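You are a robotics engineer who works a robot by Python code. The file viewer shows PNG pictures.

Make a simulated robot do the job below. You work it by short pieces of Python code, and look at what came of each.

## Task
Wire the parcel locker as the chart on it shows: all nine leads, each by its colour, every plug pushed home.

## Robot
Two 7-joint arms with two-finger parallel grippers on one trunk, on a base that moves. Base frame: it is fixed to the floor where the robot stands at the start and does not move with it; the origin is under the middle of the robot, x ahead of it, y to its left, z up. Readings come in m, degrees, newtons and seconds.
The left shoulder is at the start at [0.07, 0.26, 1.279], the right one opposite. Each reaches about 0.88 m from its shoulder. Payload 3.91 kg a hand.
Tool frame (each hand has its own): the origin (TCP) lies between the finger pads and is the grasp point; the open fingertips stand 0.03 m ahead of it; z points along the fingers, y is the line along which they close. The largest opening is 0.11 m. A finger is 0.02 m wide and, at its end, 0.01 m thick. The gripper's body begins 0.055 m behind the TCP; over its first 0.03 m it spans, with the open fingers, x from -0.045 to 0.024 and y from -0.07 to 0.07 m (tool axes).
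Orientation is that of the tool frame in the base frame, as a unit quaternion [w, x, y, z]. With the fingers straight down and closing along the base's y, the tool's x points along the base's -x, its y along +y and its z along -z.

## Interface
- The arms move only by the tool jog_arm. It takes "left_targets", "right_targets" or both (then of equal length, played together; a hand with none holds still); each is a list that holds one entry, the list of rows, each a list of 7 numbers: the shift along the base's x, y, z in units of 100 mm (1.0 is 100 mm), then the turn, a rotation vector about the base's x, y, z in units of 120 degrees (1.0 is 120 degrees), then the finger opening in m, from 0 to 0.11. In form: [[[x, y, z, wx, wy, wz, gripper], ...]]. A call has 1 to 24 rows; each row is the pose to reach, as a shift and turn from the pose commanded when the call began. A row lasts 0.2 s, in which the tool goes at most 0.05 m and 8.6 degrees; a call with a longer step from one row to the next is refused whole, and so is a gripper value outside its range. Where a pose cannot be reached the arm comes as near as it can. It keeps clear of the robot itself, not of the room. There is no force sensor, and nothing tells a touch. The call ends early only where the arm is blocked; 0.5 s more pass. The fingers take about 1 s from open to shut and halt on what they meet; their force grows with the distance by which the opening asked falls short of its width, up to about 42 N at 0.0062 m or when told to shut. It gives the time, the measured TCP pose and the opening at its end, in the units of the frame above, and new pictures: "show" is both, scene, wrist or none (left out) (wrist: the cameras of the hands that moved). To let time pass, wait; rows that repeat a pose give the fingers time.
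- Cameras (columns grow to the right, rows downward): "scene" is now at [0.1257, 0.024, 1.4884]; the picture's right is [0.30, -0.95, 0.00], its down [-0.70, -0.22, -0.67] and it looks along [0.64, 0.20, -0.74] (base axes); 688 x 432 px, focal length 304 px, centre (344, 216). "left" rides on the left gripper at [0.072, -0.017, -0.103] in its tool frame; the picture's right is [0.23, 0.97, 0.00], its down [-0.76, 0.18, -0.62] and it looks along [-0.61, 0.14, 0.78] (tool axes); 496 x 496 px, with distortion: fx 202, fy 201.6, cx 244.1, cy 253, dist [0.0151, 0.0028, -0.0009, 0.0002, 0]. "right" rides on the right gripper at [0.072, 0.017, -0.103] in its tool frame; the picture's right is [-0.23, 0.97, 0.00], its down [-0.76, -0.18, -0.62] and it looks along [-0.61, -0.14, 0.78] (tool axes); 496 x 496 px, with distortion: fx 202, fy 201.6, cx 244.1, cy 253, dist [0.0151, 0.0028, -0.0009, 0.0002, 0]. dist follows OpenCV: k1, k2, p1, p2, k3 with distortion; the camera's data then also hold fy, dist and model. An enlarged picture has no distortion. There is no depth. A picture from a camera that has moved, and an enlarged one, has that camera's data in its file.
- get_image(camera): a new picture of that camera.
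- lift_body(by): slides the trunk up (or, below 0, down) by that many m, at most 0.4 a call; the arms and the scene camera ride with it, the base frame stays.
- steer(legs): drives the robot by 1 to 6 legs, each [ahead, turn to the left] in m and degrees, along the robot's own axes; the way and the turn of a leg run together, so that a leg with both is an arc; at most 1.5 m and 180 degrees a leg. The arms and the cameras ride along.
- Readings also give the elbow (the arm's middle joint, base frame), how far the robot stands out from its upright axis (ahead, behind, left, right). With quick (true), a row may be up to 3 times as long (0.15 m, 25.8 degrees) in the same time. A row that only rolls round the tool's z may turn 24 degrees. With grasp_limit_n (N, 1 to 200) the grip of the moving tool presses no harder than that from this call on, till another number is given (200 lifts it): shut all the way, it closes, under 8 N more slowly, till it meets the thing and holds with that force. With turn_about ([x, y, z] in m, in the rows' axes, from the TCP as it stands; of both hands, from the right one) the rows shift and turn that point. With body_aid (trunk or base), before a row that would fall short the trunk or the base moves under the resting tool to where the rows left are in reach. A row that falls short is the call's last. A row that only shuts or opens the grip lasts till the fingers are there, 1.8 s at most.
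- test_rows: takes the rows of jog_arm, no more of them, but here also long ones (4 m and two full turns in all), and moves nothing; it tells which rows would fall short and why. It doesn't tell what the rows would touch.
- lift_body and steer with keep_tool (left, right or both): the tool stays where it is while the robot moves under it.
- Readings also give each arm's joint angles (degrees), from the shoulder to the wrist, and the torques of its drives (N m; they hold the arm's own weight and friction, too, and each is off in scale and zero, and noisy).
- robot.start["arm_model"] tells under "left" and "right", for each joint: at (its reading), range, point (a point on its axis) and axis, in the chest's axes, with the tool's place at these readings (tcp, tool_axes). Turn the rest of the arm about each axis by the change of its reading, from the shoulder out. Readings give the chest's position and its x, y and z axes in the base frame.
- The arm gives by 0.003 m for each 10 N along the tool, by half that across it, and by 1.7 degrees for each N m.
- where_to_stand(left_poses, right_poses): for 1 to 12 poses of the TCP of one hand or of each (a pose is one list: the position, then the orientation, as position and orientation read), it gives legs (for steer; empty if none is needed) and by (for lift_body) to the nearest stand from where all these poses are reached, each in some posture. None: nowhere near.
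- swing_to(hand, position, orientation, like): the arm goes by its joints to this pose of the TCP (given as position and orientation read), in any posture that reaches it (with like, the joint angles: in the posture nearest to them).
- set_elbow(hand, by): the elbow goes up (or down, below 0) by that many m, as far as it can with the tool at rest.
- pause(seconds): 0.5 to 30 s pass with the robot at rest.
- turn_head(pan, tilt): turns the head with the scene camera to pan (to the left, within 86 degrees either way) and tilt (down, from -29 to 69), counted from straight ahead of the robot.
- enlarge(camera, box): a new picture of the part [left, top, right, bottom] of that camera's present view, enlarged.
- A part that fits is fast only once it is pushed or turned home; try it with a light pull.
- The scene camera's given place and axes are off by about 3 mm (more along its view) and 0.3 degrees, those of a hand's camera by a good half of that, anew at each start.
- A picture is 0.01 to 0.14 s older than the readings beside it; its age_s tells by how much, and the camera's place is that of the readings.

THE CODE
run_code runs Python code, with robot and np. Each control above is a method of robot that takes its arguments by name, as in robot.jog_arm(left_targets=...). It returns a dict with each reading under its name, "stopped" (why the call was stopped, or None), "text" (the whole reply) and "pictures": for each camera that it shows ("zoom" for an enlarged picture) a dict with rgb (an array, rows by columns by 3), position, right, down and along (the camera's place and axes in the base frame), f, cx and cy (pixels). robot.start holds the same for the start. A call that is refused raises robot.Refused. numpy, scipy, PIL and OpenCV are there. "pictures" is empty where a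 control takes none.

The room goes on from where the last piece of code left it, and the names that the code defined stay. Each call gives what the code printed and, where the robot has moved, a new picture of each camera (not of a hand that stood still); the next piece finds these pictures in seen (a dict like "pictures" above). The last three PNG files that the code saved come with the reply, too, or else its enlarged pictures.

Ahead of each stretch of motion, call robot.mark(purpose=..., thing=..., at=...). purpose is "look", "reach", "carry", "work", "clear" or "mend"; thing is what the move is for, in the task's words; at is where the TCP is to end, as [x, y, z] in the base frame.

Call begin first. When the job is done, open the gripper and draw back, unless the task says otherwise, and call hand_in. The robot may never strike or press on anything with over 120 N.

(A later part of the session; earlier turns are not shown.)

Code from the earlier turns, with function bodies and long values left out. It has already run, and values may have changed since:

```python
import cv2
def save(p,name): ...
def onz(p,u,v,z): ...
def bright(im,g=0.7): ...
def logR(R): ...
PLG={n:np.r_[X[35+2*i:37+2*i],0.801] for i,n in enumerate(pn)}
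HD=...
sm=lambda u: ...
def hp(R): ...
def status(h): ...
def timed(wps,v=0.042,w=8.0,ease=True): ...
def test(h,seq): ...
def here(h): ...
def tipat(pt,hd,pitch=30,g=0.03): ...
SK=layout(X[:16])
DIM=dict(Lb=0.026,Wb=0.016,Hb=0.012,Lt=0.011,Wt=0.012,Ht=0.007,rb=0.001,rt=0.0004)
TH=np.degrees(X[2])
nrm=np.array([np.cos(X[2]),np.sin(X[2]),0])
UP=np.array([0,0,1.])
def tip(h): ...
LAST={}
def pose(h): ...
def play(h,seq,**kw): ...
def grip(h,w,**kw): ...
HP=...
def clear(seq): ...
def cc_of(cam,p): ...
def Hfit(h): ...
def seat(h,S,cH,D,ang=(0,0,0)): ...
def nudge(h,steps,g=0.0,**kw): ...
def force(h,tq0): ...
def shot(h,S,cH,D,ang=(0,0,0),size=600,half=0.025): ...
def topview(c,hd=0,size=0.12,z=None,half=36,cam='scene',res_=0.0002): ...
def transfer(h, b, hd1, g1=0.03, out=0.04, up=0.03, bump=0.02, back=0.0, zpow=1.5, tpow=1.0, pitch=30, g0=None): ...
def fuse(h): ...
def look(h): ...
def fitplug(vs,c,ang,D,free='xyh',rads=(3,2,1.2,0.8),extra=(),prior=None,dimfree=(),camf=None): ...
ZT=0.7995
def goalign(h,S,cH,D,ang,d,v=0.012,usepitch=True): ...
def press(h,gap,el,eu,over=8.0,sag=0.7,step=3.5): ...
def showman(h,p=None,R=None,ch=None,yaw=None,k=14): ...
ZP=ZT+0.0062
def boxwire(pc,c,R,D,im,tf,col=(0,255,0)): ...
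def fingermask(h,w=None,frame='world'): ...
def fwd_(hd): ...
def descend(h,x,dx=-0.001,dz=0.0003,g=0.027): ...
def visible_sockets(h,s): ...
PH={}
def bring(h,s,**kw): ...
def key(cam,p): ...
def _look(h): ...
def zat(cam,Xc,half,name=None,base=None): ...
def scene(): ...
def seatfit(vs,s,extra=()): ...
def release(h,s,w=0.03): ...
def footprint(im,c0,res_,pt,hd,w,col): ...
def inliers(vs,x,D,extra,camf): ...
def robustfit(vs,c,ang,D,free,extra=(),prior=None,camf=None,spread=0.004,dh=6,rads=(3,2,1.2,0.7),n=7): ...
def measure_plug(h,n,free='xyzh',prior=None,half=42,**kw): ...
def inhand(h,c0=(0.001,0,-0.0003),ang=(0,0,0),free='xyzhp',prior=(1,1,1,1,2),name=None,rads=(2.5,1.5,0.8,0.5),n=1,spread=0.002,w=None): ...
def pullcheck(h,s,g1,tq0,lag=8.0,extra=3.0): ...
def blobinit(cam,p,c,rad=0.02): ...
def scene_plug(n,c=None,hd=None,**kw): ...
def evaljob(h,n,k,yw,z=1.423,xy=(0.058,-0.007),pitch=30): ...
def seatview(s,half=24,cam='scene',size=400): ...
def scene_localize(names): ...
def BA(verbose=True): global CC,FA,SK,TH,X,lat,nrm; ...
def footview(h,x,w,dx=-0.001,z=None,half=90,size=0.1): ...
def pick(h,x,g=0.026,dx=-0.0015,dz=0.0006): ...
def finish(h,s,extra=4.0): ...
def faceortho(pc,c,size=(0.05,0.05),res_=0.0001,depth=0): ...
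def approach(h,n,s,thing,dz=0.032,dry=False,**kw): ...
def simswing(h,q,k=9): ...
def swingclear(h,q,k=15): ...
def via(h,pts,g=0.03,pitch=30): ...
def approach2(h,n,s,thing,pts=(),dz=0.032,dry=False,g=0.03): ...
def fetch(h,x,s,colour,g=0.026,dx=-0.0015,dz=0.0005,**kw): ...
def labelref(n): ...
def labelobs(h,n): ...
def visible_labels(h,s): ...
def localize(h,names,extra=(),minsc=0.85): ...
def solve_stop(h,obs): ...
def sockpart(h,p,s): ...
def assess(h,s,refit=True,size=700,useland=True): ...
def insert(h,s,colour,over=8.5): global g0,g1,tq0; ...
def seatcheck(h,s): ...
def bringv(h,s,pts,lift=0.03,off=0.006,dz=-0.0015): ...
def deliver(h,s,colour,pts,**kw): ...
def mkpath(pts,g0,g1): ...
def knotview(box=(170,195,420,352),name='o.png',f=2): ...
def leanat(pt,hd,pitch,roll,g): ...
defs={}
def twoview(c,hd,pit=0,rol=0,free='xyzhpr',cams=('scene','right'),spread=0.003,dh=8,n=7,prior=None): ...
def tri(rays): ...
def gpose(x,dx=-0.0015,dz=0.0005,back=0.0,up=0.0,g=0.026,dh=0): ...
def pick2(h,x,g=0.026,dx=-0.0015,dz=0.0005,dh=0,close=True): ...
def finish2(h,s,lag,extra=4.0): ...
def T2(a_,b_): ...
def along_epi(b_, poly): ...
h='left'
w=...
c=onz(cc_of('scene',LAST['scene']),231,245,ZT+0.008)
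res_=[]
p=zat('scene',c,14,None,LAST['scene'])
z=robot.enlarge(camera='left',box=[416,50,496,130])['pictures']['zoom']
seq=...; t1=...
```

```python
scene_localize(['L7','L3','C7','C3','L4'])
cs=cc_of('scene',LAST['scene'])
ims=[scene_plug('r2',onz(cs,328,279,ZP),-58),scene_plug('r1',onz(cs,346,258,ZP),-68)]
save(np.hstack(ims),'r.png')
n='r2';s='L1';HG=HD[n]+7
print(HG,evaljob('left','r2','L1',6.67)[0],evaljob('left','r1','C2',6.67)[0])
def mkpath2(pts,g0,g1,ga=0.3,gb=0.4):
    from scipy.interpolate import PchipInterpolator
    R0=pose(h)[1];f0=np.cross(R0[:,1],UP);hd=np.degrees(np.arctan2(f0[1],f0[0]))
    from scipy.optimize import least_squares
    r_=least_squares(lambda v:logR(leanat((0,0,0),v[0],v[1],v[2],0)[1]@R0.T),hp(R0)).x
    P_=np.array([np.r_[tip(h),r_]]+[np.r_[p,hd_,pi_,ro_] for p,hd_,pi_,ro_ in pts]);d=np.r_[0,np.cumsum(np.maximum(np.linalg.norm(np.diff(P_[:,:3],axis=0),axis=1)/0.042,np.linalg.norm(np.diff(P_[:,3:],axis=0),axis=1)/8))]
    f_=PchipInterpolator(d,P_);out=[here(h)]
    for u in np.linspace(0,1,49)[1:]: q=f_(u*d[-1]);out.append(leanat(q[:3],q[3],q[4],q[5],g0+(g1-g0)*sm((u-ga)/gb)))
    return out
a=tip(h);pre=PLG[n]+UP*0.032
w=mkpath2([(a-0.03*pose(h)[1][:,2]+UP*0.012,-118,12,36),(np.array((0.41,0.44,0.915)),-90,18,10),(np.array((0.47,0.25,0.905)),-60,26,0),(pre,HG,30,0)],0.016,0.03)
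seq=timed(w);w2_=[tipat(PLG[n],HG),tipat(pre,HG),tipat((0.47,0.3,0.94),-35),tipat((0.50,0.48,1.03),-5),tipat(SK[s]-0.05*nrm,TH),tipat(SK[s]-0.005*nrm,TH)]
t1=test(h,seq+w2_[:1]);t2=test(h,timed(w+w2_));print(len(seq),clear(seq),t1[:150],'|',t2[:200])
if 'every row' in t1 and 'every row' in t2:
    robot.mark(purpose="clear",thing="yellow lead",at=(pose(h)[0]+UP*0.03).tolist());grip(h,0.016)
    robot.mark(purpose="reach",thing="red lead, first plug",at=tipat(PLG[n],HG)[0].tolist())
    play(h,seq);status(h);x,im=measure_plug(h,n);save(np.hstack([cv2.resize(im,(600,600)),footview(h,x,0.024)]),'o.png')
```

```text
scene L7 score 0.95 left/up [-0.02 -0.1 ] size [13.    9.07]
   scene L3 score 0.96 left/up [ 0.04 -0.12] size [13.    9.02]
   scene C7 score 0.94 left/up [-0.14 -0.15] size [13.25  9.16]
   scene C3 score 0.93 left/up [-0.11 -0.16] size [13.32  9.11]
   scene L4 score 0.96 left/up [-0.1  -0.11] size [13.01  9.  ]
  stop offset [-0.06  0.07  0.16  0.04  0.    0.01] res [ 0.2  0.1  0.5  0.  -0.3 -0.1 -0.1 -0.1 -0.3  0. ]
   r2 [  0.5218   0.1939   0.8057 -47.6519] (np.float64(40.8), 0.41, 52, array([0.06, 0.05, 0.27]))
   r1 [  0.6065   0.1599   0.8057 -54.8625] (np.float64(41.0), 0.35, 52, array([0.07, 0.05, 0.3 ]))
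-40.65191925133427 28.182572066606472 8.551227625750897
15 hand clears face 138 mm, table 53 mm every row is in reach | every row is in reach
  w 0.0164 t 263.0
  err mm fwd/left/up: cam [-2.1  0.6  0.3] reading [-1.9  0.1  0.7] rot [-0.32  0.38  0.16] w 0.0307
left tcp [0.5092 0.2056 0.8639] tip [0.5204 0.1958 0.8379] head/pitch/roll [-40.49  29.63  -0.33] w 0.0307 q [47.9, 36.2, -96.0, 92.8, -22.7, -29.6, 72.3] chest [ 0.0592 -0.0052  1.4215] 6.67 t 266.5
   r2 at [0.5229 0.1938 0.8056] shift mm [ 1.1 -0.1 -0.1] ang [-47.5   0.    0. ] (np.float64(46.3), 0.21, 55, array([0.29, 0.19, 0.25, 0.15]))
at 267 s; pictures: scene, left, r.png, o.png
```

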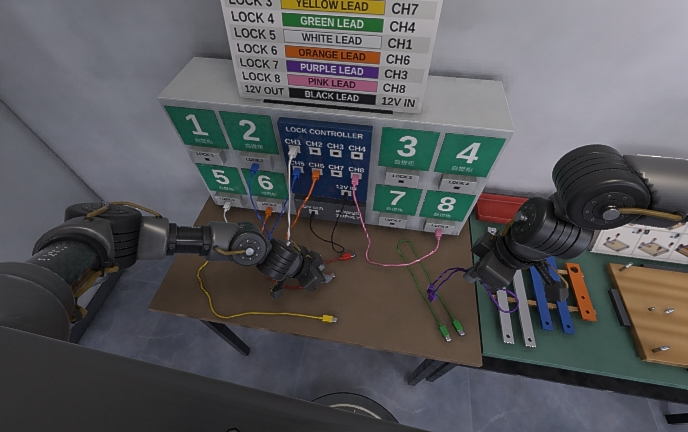

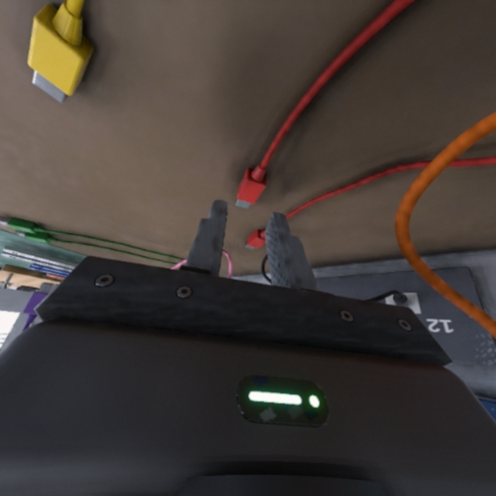

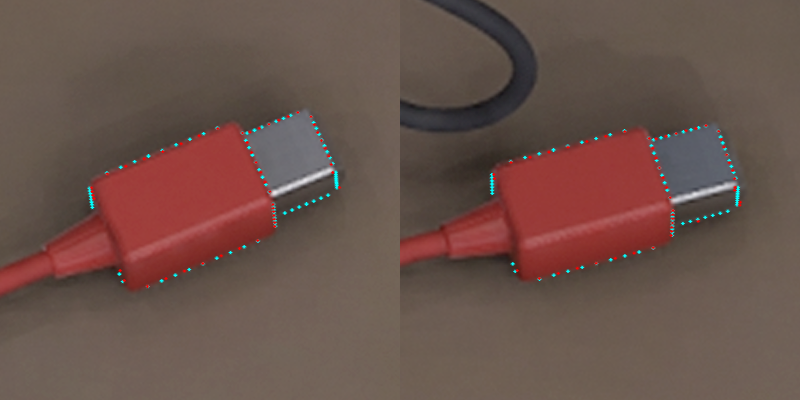

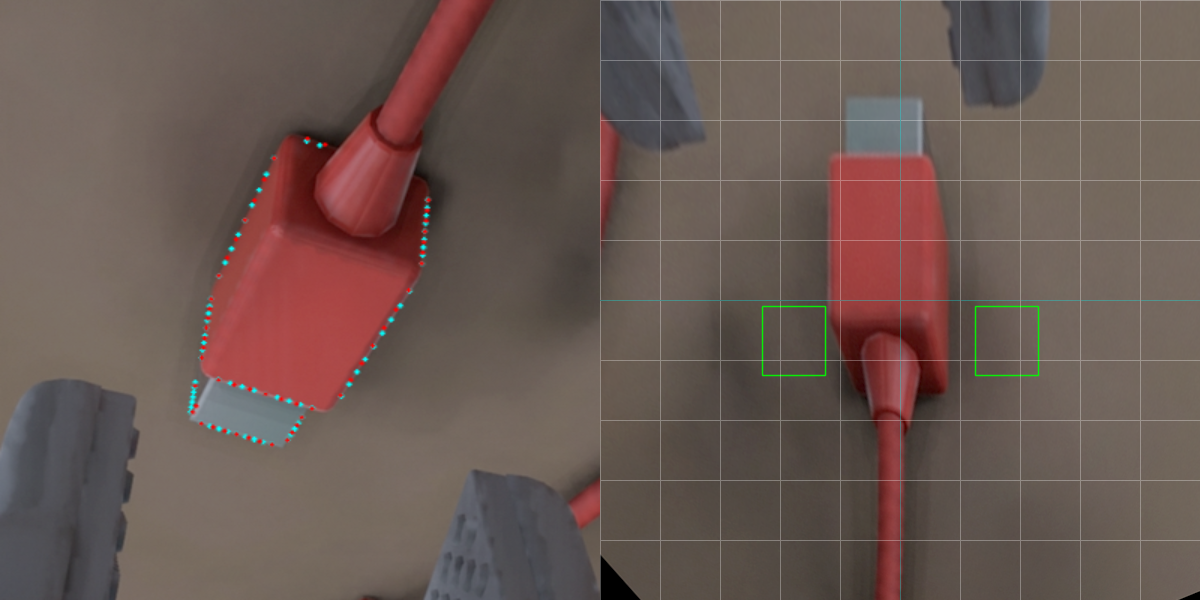

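```python
x[2]=ZP
if pick2(h,x,g=0.026,dh=3):
    deliver(h,s,'red',[(np.array((0.475,0.23,0.885)),-38),(np.array((0.445,0.35,0.97)),-22),(np.array((0.51,0.51,1.035)),0)])
    scene();knotview((140,195,400,350),'r.png',2)
```

```text
err mm fwd/left/up: cam [ 1.2  1.  -0.6] reading [ 1.7  0.7 -0.9] rot [ 0.28 -0.09 -0.02] w 0.0263
  in hand mm [ 1.27 -0.13 -0.57] ang [-2.98 -0.28  0.  ] (np.float64(44.3), 0.21, 53, array([0.38, 0.06, 0.25, 0.17, 0.35]))
  w 0.0149 t 268.8
  in hand mm [ 1.27  0.16 -0.01] ang [-0.48 -1.5   0.  ] (np.float64(13.5), 0.52, 20, array([0.06, 0.17, 0.22, 0.48]))
15 hand clears face 49 mm, table 80 mm every row is in reach
  err mm fwd/left/up: cam [-3.3 -0.4  1.9] reading [-3.3 -0.3  1.4] rot [ 0.17 -0.23 -0.03] w 0.0149
left tcp [0.5896 0.563  1.0685] tip [0.6045 0.5654 1.0426] head/pitch/roll [ 9.08 30.23  0.17] w 0.0149 q [69.7, 64.4, -84.6, 88.6, -48.0, -19.9, 108.1] chest [ 0.0596 -0.0066  1.42  ] 6.67 t 272.4
  in hand mm [1.27 0.04 0.06] ang [-0.84 -2.5   0.  ] (np.float64(11.6), 0.38, 19, array([0.06, 0.08, 0.23, 0.4 ]))
   label L2 score 0.99 [-0.4  0.4]
   label L5 score 0.70 [0.2 0.3]
  stop offset [ 0.09  0.28 -0.46  0.   -0.04  0.07] res [-0. -0.]
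   socket L1 edges {'L': 0.17, 'T': 0.05, 'B': -0.08}
  stop offset [ 0.31  0.17 -0.53 -0.02 -0.04  0.05] res [-0.1 -0.   0.1  0. ]
  shoulder gap 34.3 | tip left -6.71 up 1.68 mm | yaw/pitch/roll [-0.87 -2.74  0.17] torques [17.36, 7.38, 8.82, 0.67, 1.18, -0.23, 0.17]
at 272 s; pictures: scene, left, g.png, o.png, r.png
```

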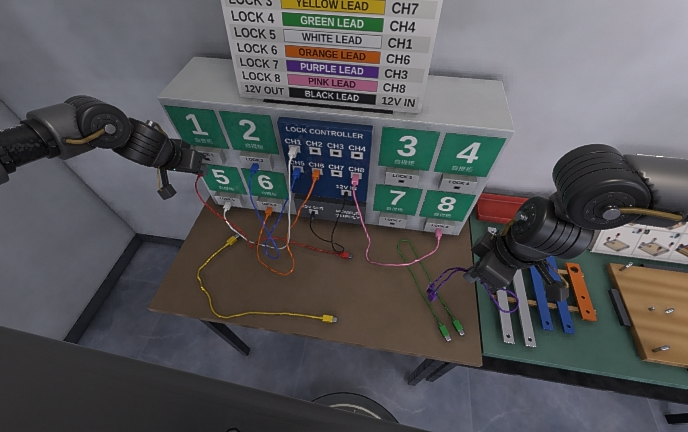

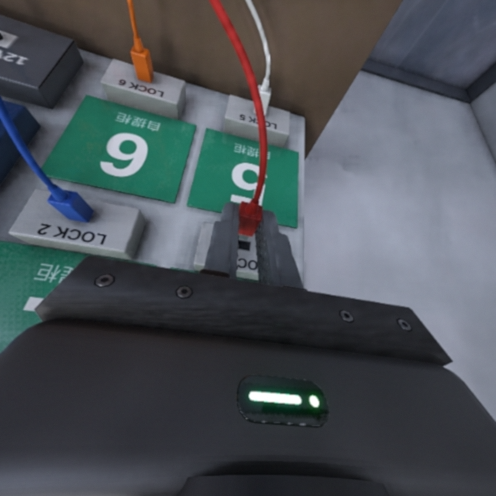

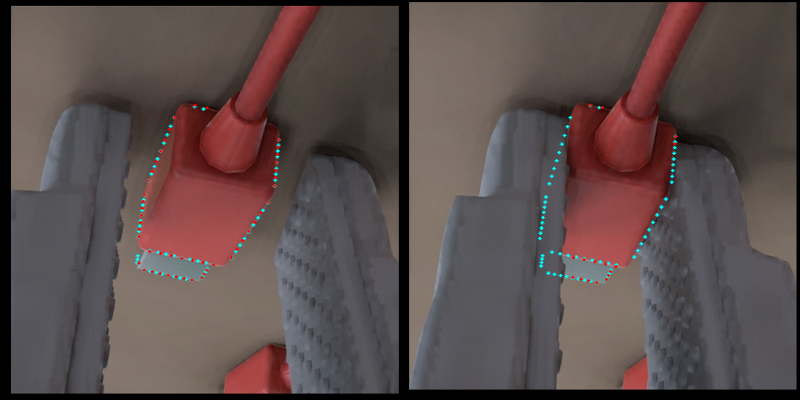

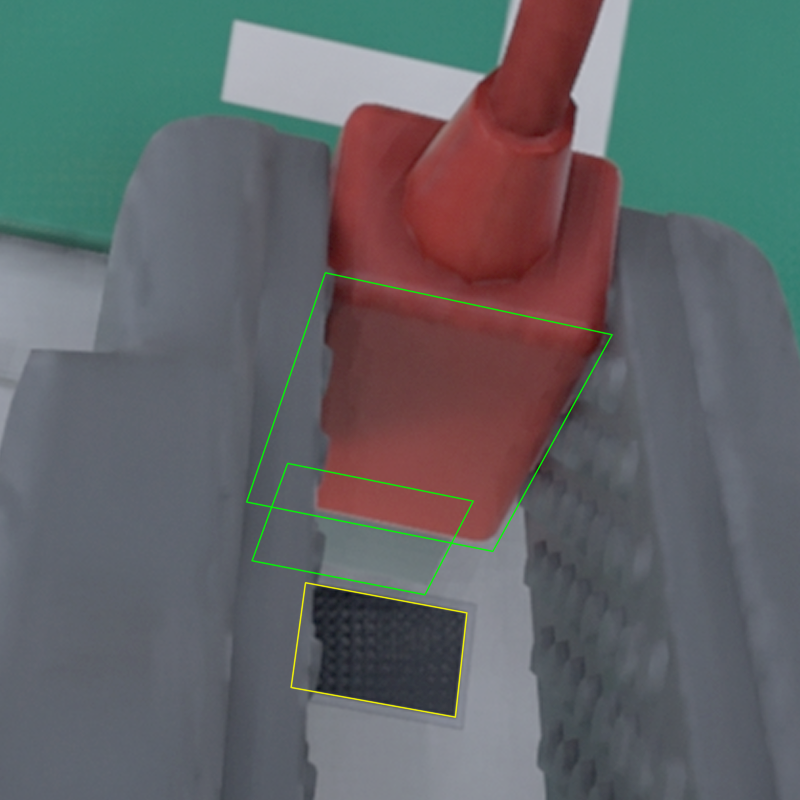

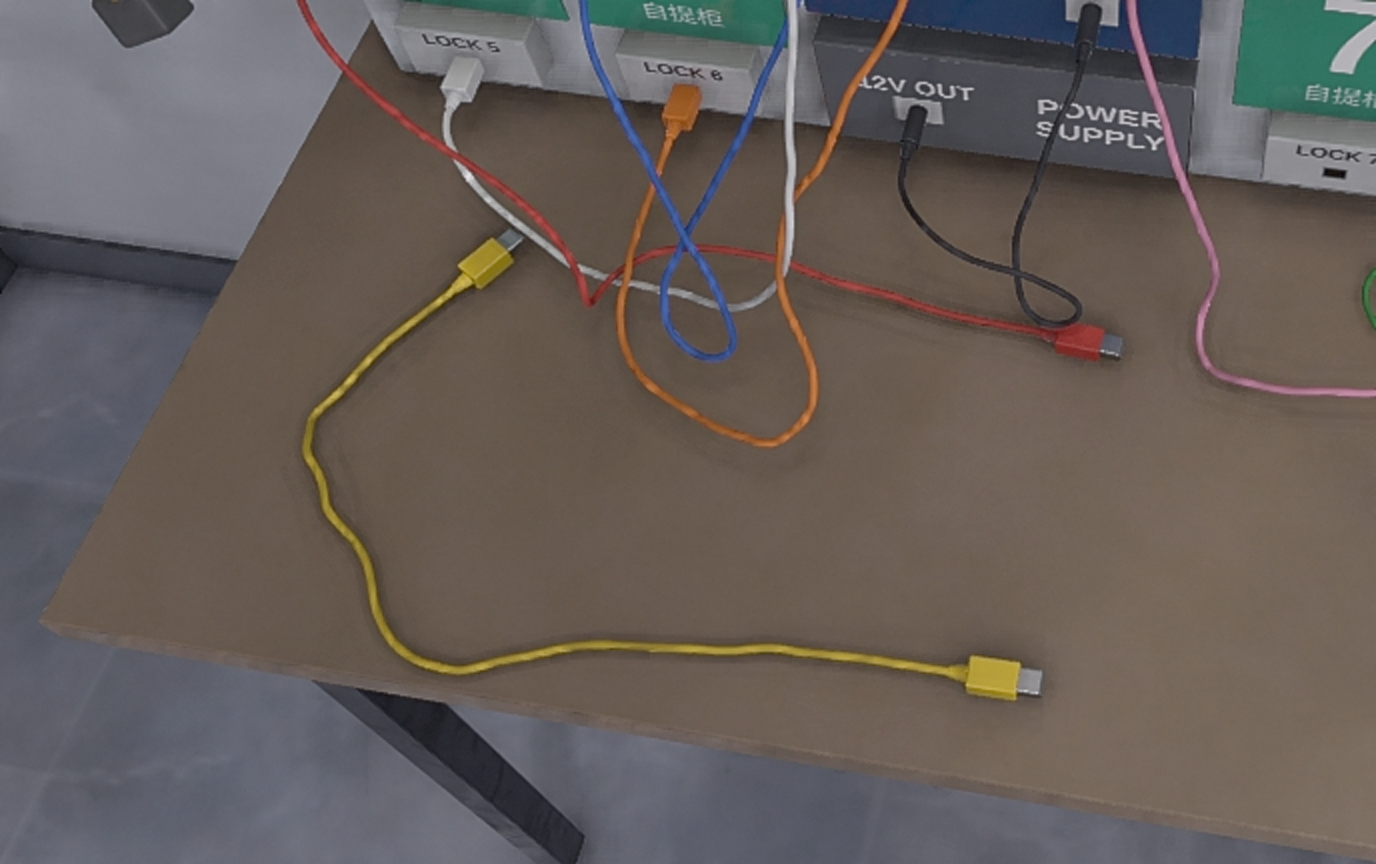

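```python
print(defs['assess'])
outs=[]
for z0,p0 in ((-0.0004,-0.5),(0.0,-1.5)):
    xb,imb=inhand(h,(0.00127,0.0001,z0),(-0.6,p0,0),free='yzhp',prior=(0.4,0.6,0.6,1.5),rads=(1.2,0.8,0.5,0.4));outs.append(cv2.resize(imb,(800,800)))
save(np.hstack(outs),'o.png')
```

```text
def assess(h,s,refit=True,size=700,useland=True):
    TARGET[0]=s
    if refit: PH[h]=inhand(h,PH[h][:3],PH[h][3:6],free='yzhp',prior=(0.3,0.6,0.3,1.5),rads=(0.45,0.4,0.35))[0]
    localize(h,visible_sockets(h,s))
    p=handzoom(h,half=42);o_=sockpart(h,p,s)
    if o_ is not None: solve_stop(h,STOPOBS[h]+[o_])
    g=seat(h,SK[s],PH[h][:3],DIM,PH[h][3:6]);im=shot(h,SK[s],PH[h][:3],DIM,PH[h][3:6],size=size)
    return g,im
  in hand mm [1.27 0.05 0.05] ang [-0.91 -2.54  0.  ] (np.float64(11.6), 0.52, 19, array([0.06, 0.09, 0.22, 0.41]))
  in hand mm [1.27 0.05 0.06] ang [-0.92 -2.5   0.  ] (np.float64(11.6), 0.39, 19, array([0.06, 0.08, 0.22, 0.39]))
at 272 s; pictures: o.png
```

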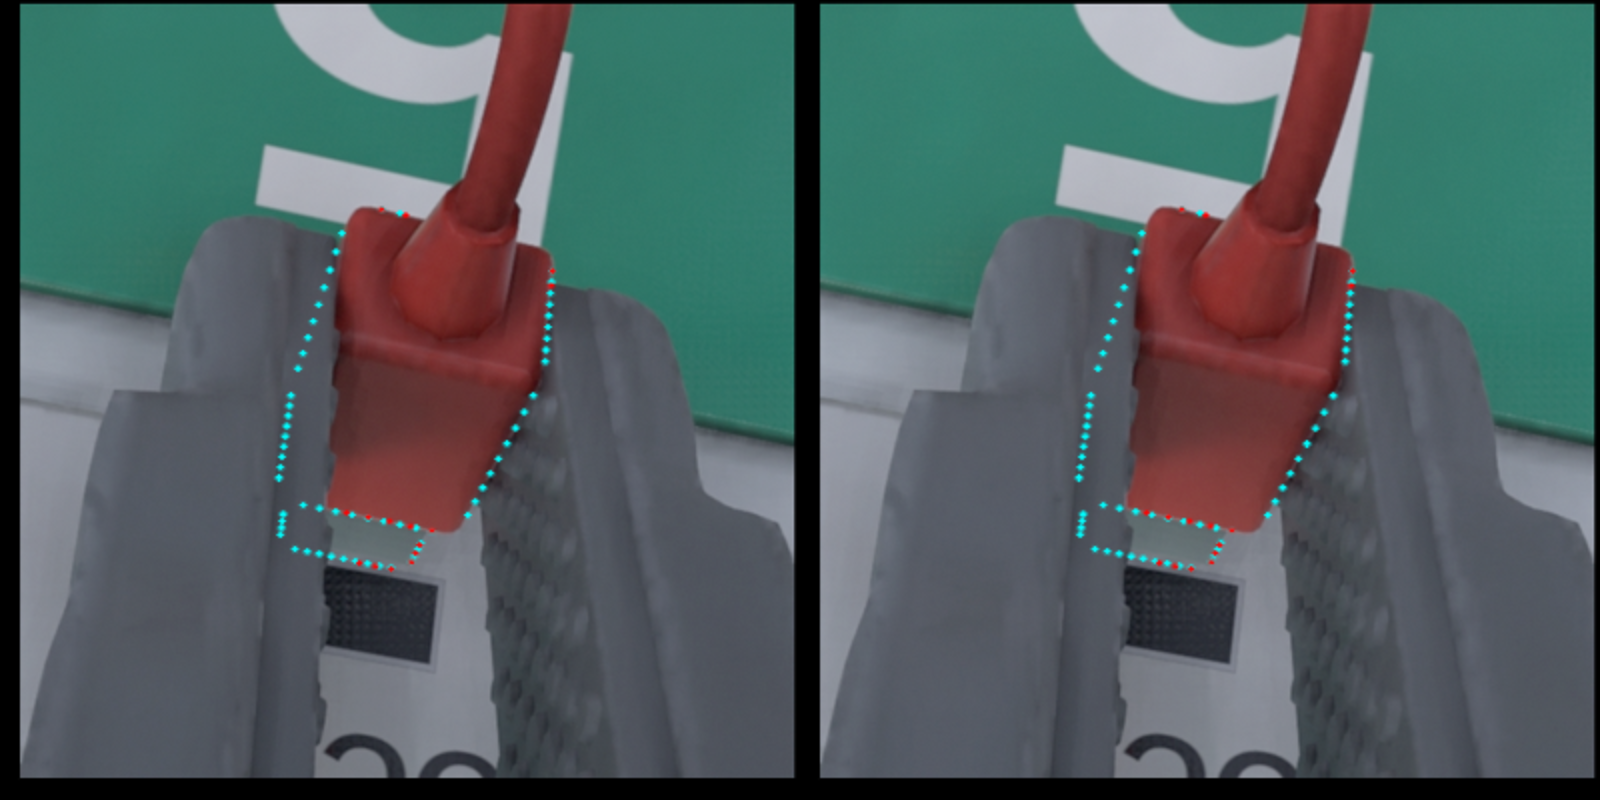

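```python
PH[h]=np.array(PH[h]);PH[h][:6]=[0.00127,0.0001,-0.0002,-0.6,-1.1,0]
if insert(h,s,'red') and finish(h,s): save(seatcheck(h,s),'r.png')
```

```text
err mm fwd/left/up: cam [ 0.9 -0.5 -1.2] reading [ 1.9 -0.  -0.7] rot [-0.16  0.    0.09] w 0.0149
  in hand mm [1.27 0.11 0.03] ang [-0.63 -1.41  0.  ] (np.float64(14.8), 0.36, 20, array([0.06, 0.13, 0.18, 0.41]))
   label L2 score 0.99 [-1.2 -1.1]
   label L5 score 0.71 [-0.8 -1.5]
  stop offset [ 1.    0.57  0.65 -0.05 -0.08 -0.03] res [ 0.  -0.1]
   socket L1 edges {'L': -0.62, 'T': -0.13}
  stop offset [ 0.37  0.95  1.    0.44 -0.08 -0.17] res [ 0.3  0.4 -0.3 -0.4]
  shoulder gap 17.0 | tip left -0.17 up -0.35 mm | yaw/pitch/roll [-0.12 -0.65 -0.14] torques [17.9, 6.61, 8.72, 0.13, 1.16, -0.23, 0.13]
  moved fwd/left/up [17.2  0.1  0.6] asked (25.54, np.float64(0.17), -0.25) w 0.0146 
   label L5 score 0.72 [-0.4 -1.4]
   label L6 score 0.99 [-0.7 -1.3]
  stop offset [ 0.25  0.28  0.59  0.21 -0.22  0.21] res [-0.1 -0. ]
  shoulder gap -0.8 | tip left -0.15 up -0.73 mm | yaw/pitch/roll [-0.33  0.12 -0.19] torques [24.12, 3.2, 11.75, -1.06, 4.11, -1.26, 0.14]
force [14.6  0.2 -0.2]
  moved fwd/left/up [-0.7 -0.3  0. ] asked (np.float64(-11.650857319202103), 0, 0.6) w 0.0146 
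   label L5 score 0.73 [-0.2 -0.1]
   label L6 score 0.99 [-0.3 -0.1]
  stop offset [ 0.05  0.18 -0.05  0.12  0.02  0.07] res [-0.1  0. ]
  shoulder gap -0.2 | tip left -0.49 up -0.07 mm | yaw/pitch/roll [-0.11 -0.94 -0.01] torques [17.36, 5.77, 8.24, 1.05, 0.32, 0.29, 0.14]
force [-3.  -2.   0.7]
holds True
  w 0.0293 t 278.4
   label L5 score 0.72 [ 0.4 -1.4]
   label L6 score 0.99 [ 0.2 -1.5]
  stop offset [ 0.6  -0.57  0.44 -0.02 -0.26  0.08] res [ 0.  -0.1]
   label L5 score 0.72 [ 0.4 -1.4]
   label L6 score 0.99 [ 0.2 -1.5]
  stop offset [ 0.6  -0.57  0.44 -0.02 -0.26  0.08] res [ 0.  -0.1]
   label L1 score 0.87 [ 0.4 -1.3]
  stop offset [ 0.25 -0.36  1.13  0.11 -0.1  -0.  ] res [ 0.   0.  -0.1 -0.3]
  seat of L1 if on axis: gap -0.47 left -0.22 (0.68, 40, array([0.11, 0.06, 0.01]))
at 278 s; pictures: scene, left, o.png, r.png
```

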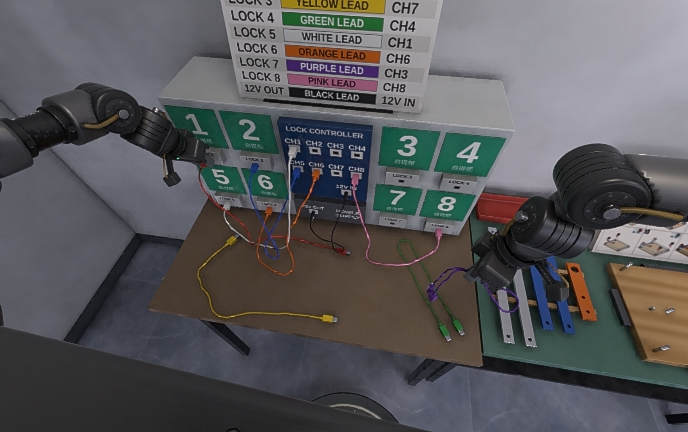

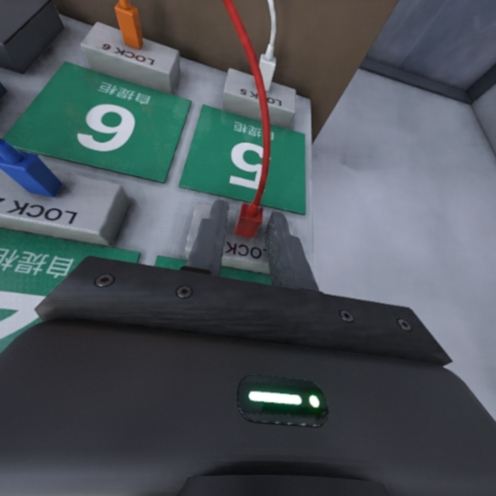

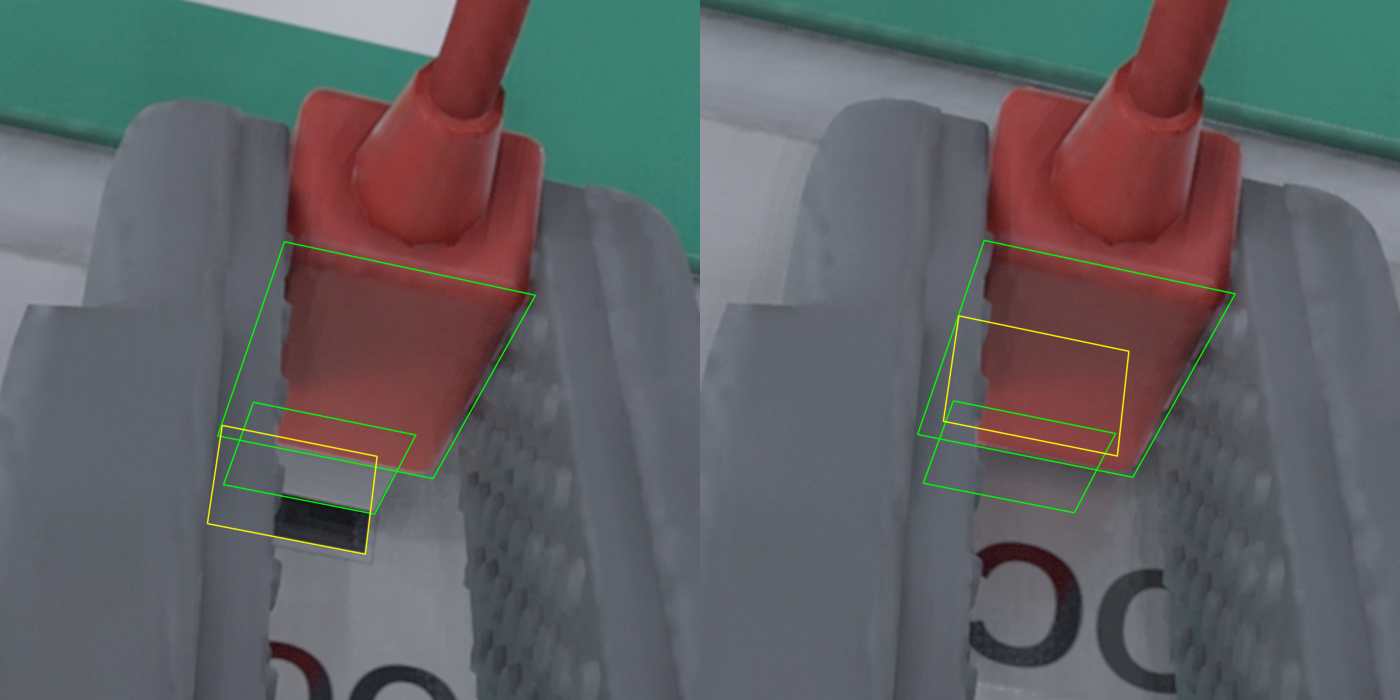

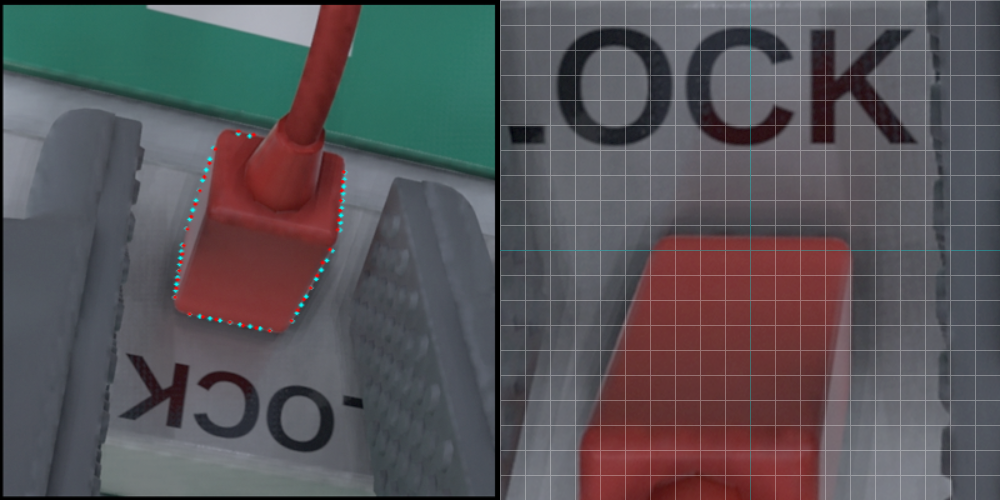

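```python
scene_localize(['L7','L3','C7','C3','L4'])
cs=cc_of('scene',LAST['scene']);look('right')
c=onz(cs,343,252,ZP);print(c)
knotview((300,220,380,275),'o.png',2)
pr=zat('right',c+UP*0.02,30,None,LAST['right']);
ims=[]
for ro in (0,40,-40):
    x,im=twoview(c,-90,0,ro,cams=('scene',),free='xyhr',prior=[10,10,20,20],dh=10);ims.append(im)
save(np.hstack(ims+[cv2.resize(bright(pr['rgb']),(400,400))]),'r.png')
```

```text
scene L7 score 0.95 left/up [ 0.07 -0.05] size [13.03  9.08]
   scene L3 score 0.96 left/up [ 0.11 -0.03] size [13.    8.97]
   scene C7 score 0.94 left/up [ 0.   -0.07] size [13.18  9.21]
   scene C3 score 0.94 left/up [ 0.11 -0.09] size [13.1   9.08]
   scene L4 score 0.96 left/up [0.08 0.02] size [12.98  8.99]
  stop offset [-0.02 -0.03  0.06  0.12  0.02 -0.15] res [ 0.1 -0.   0.2  0.  -0.4  0.   0.2 -0.1 -0.1  0.1]
[0.6179 0.1761 0.8057]
   [0.6185 0.1801 0.8057] [-92.    0.   16.9] (np.float64(35.1), 0.35, 46, array([0.06, 0.08, 0.27, 0.81]))
   [0.6185 0.18   0.8057] [-92.2   0.   16.7] (np.float64(34.5), 0.4, 45, array([0.07, 0.09, 0.29, 0.86]))
   [0.6186 0.1795 0.8057] [-91.2   0.  -32.8] (np.float64(23.7), 0.15, 30, array([0.05, 0.13, 0.26, 0.69]))
at 278 s; pictures: o.png, r.png
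```

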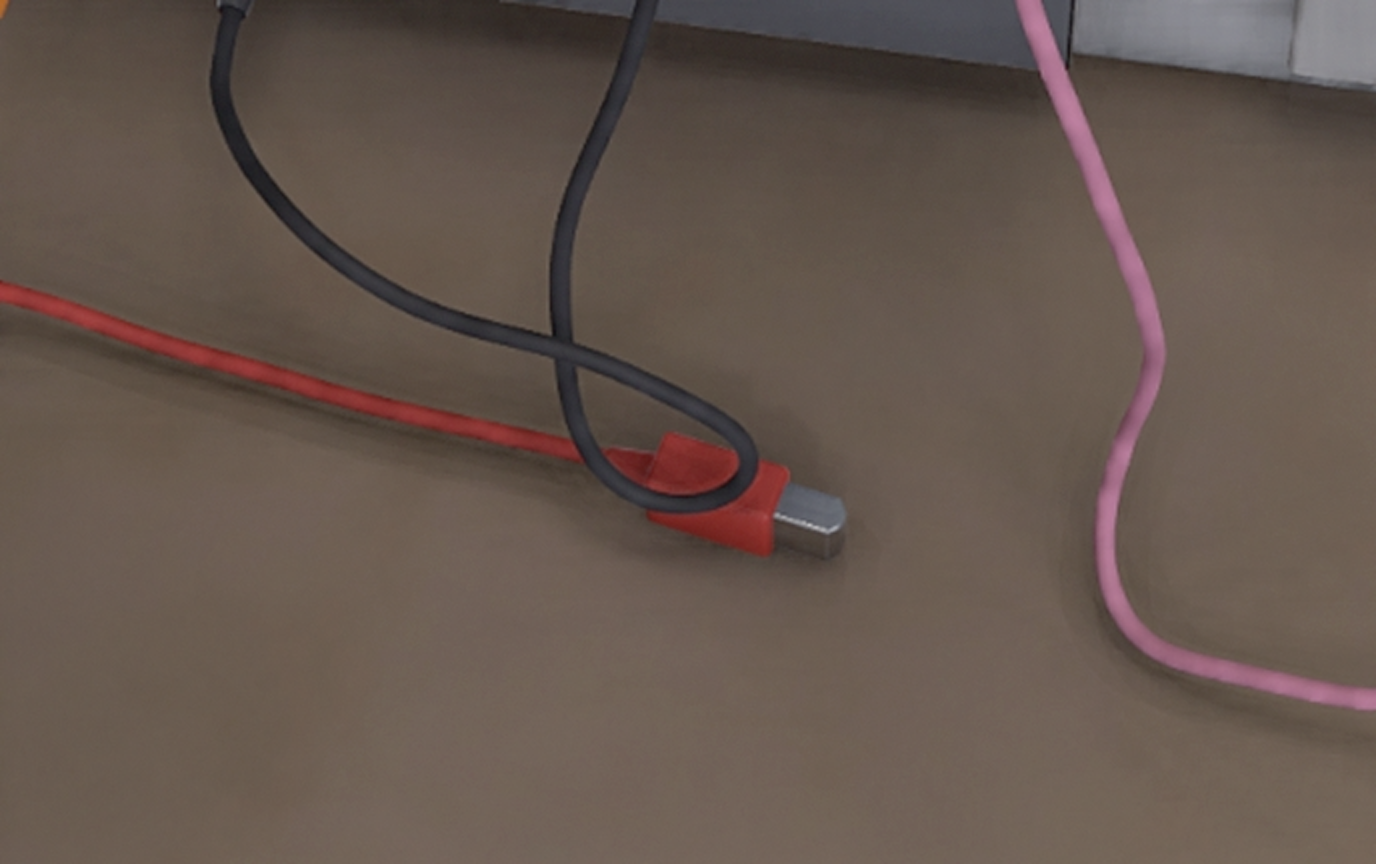

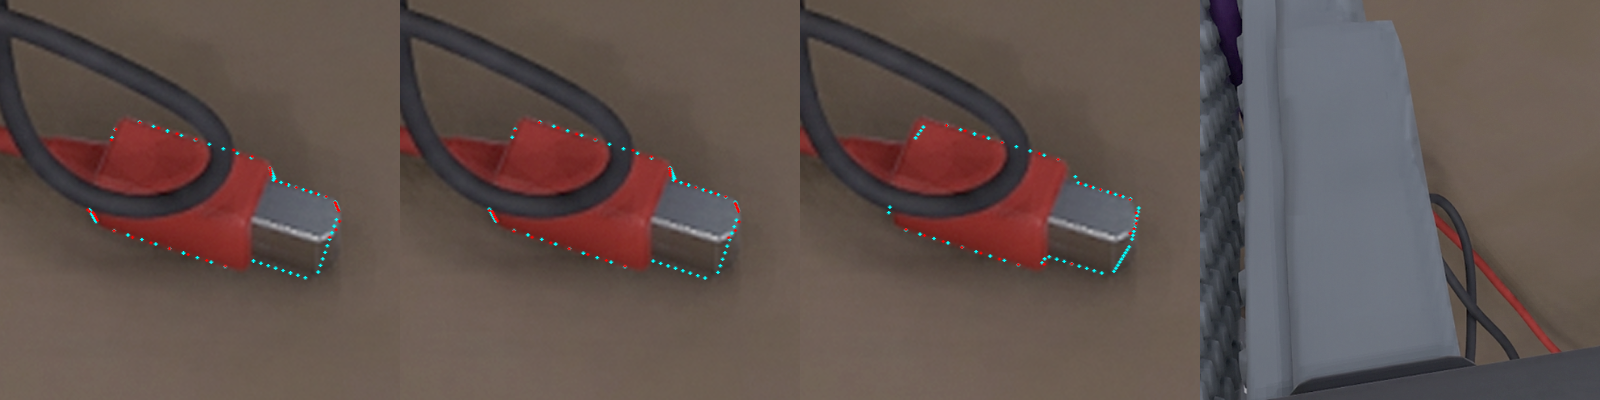

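```python
x,im=twoview(np.r_[c[:2]+[0,0.003],ZT+0.008],-92,0,90,cams=('scene',),free='xyhr',prior=[10,10,20,20],dh=10);XR=x.copy()
def near_plugs(seq,names,L=0.045):
    out={}
    for nme in names:
        S_=SK[nme]-np.linspace(0,L,6)[:,None]*nrm
        out[nme]=round(1000*min(np.linalg.norm((p+HP@R.T)[:,None]-S_[None],axis=2).min() for p,R,_ in seq))
    return out
print(len(HP),near_plugs([tipat((0.645,0.21,ZP),5,34)],['IN','OUT','C8','C6']))
h='left';a=tip(h)
for hm,pm in ((-5,22),(-12,22),(-18,20)):
    w=mkpath([(a-0.05*nrm+0.025*UP,9,30),(np.array((0.52,0.42,1.06)),hm*0.5,pm+3),(np.array((0.51,0.235,0.96)),hm,pm),(np.array((0.565,0.21,0.828)),3,33)],0.03,0.0)
    seq=timed(w);t1=test(h,timed(w+[tipat((0.645,0.21,0.822),3,33),tipat((0.645,0.21,ZP),3,33),tipat((0.49,0.195,ZP),-10,28)]));print(len(seq),clear(seq),t1[:150])
    if 'every row' in t1:
        robot.mark(purpose="reach",thing="red lead, second plug (under the black lead)",at=tipat((0.645,0.21,ZP),3,33)[0].tolist())
        play(h,seq);status(h);scene()
        zl=zat(h,np.array([0.615,0.2,0.82]),75,None,LAST[h]);save(cv2.resize(bright(zl['rgb']),None,fx=2,fy=2),'o.png');break
```

```text
[0.6175 0.1795 0.8075] [-91.1   0.   88.9] (np.float64(26.8), 0.19, 34, array([0.05, 0.09, 0.28, 0.75]))
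40 {'IN': 60, 'OUT': 49, 'C8': 110, 'C6': 107}
16 hand clears face 35 mm, table 75 mm every row is in reach
  err mm fwd/left/up: cam [1.5 1.5 0.9] reading [1.  0.9 1.3] rot [-0.1   0.13 -0.2 ] w 0.0002
left tcp [0.5501 0.2107 0.854 ] tip [0.5664 0.2114 0.8288] head/pitch/roll [ 2.8  32.87 -0.1 ] w 0.0002 q [52.2, 26.4, -105.5, 87.5, -19.6, -53.6, 117.4] chest [ 0.0587 -0.0075  1.4215] 6.67 t 282.7
at 283 s; pictures: scene, left, o.png
```

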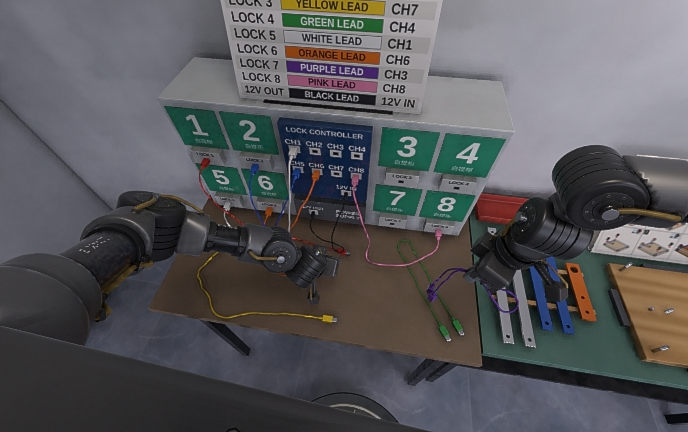

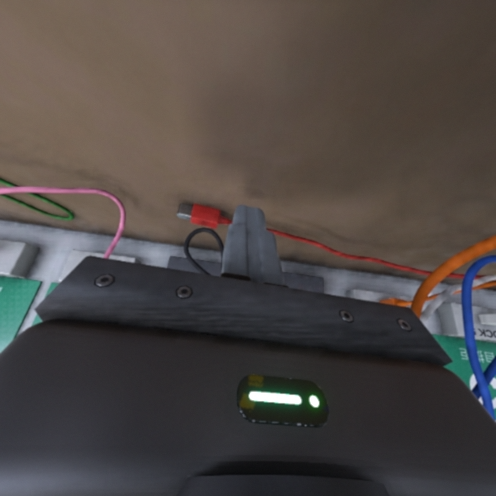

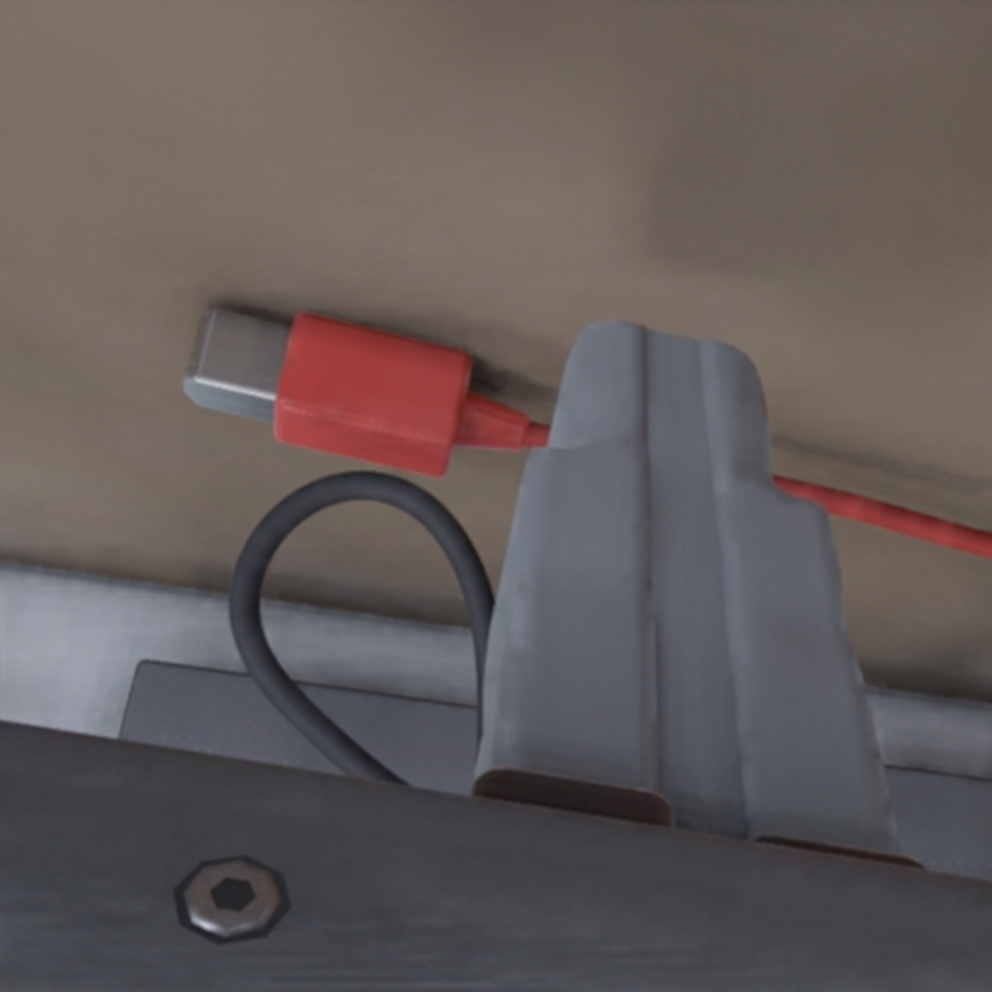

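```python
w=[here(h),tipat((0.63,0.212,0.824),3,33,0),tipat((0.644,0.212,0.819),3,33,0),tipat((0.645,0.212,0.8065),3,33,0)]
seq=timed(w,v=0.025);print(len(seq),clear(seq),near_plugs(seq,['IN','OUT']))
seq2=timed([seq[-1],tipat((0.56,0.207,0.8065),0,31,0),tipat((0.495,0.19,0.8065),-8,28,0)],v=0.028)
t1=test(h,seq+seq2);print(t1)
if 'every row' in t1:
    play(h,seq)
    robot.mark(purpose="mend",thing="red lead, second plug: out from under the black lead",at=seq2[-1][0].tolist())
    play(h,seq2);status(h);scene();knotview((230,205,400,320),'r.png',2)
    zl=zat(h,tip(h),110,None,LAST[h]);save(cv2.resize(bright(zl['rgb']),None,fx=1.6,fy=1.6),'o.png')
```

```text
5 hand clears face 66 mm, table 53 mm {'IN': 59, 'OUT': 47}
every row is in reach
  err mm fwd/left/up: cam [-0.8  0.1  0.2] reading [ 0.2 -0.7 -0.6] rot [-0.   -0.39 -0.21] w 0.0002
  err mm fwd/left/up: cam [-1.2 -0.4 -0.7] reading [-1.1 -0.9 -0.6] rot [-0.03  0.06  0.3 ] w 0.0002
left tcp [0.4798 0.1917 0.8323] tip [0.4937 0.1898 0.8058] head/pitch/roll [-7.7  27.94 -0.03] w 0.0002 q [51.1, 27.6, -112.3, 93.8, -16.5, -52.4, 111.8] chest [ 0.0588 -0.0075  1.421 ] 6.67 t 286.2
at 286 s; pictures: scene, left, r.png, o.png
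```

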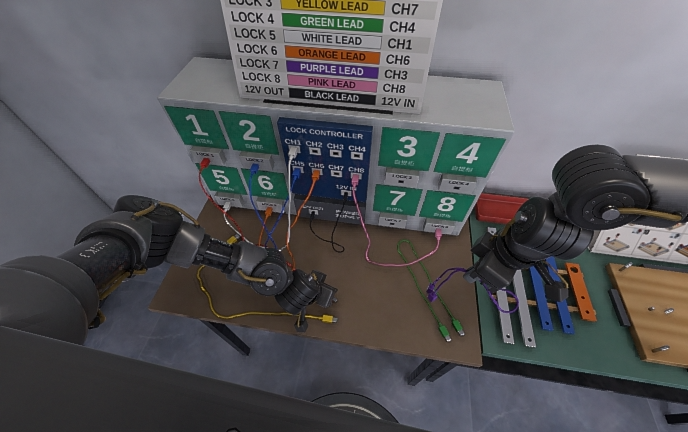

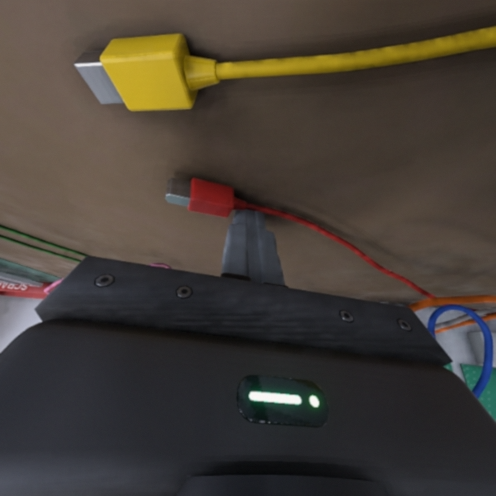

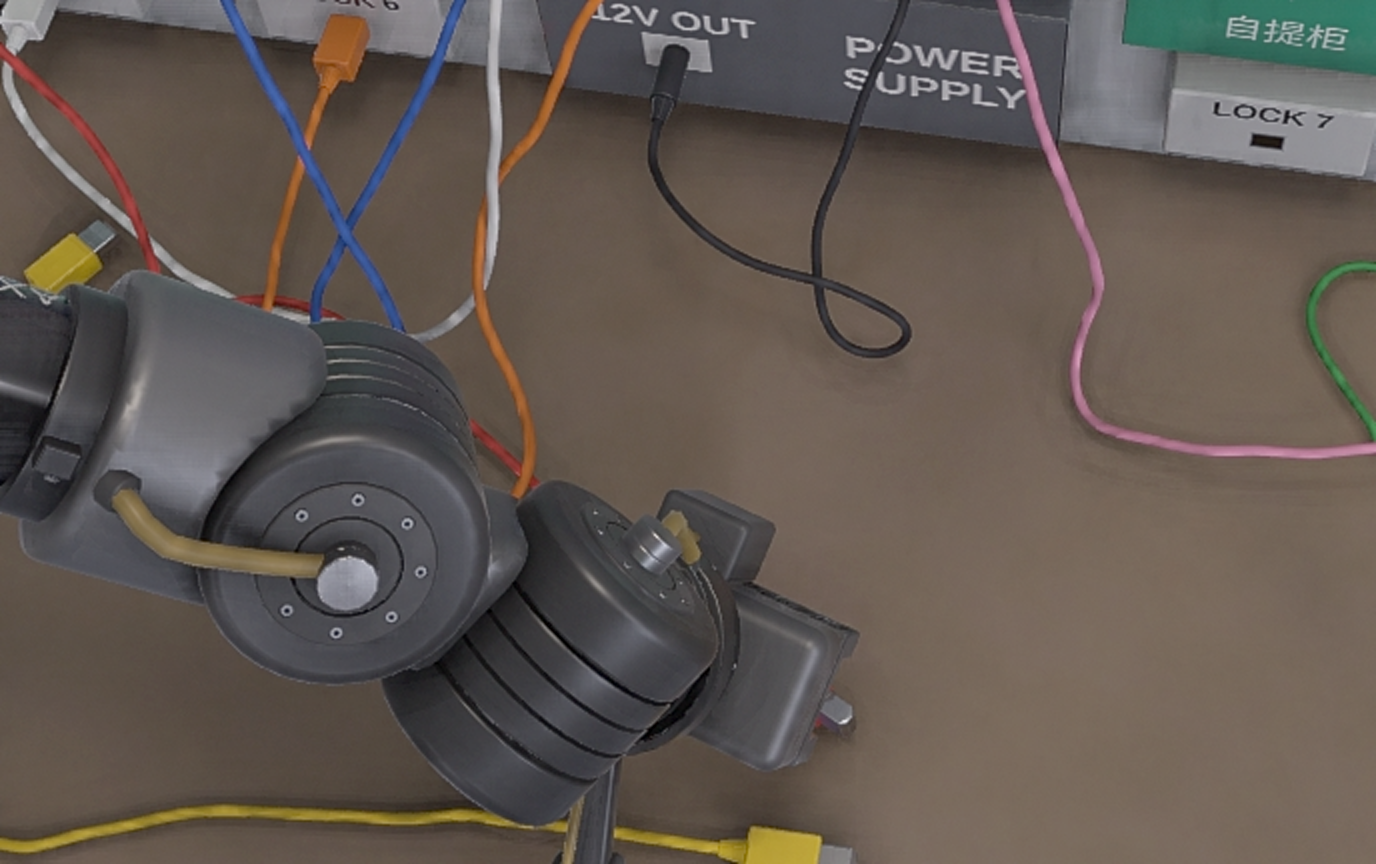

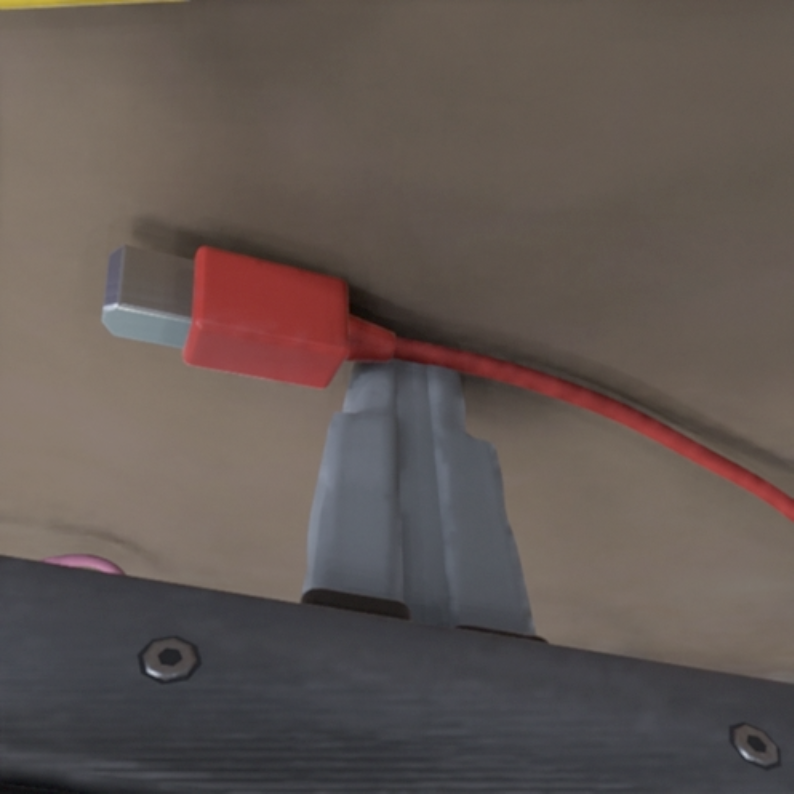

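```python
c=onz(cc_of('left',LAST['left']),211,197,ZT+0.008);print(c)
vs=[('left',zat('left',c,45,None,LAST['left']))]
x,im,q=robustfit(vs,c,[-97,0,90],DIM,'xyzhpr',extra=[fingermask(h)],prior=[5,5,0.7,10,3,15],n=7,spread=0.002,dh=6);print(x,q);save(cv2.resize(im,(700,700)),'o.png');XR=x.copy()
```

```text
[0.472  0.1652 0.8075]
[   0.472     0.1657    0.809  -109.2085   -8.9382   88.7979] (np.float64(36.3), 0.4, 47, array([ 0.38,  0.19,  0.41,  1.13,  0.9 , 10.72]))
at 286 s; pictures: o.png
```

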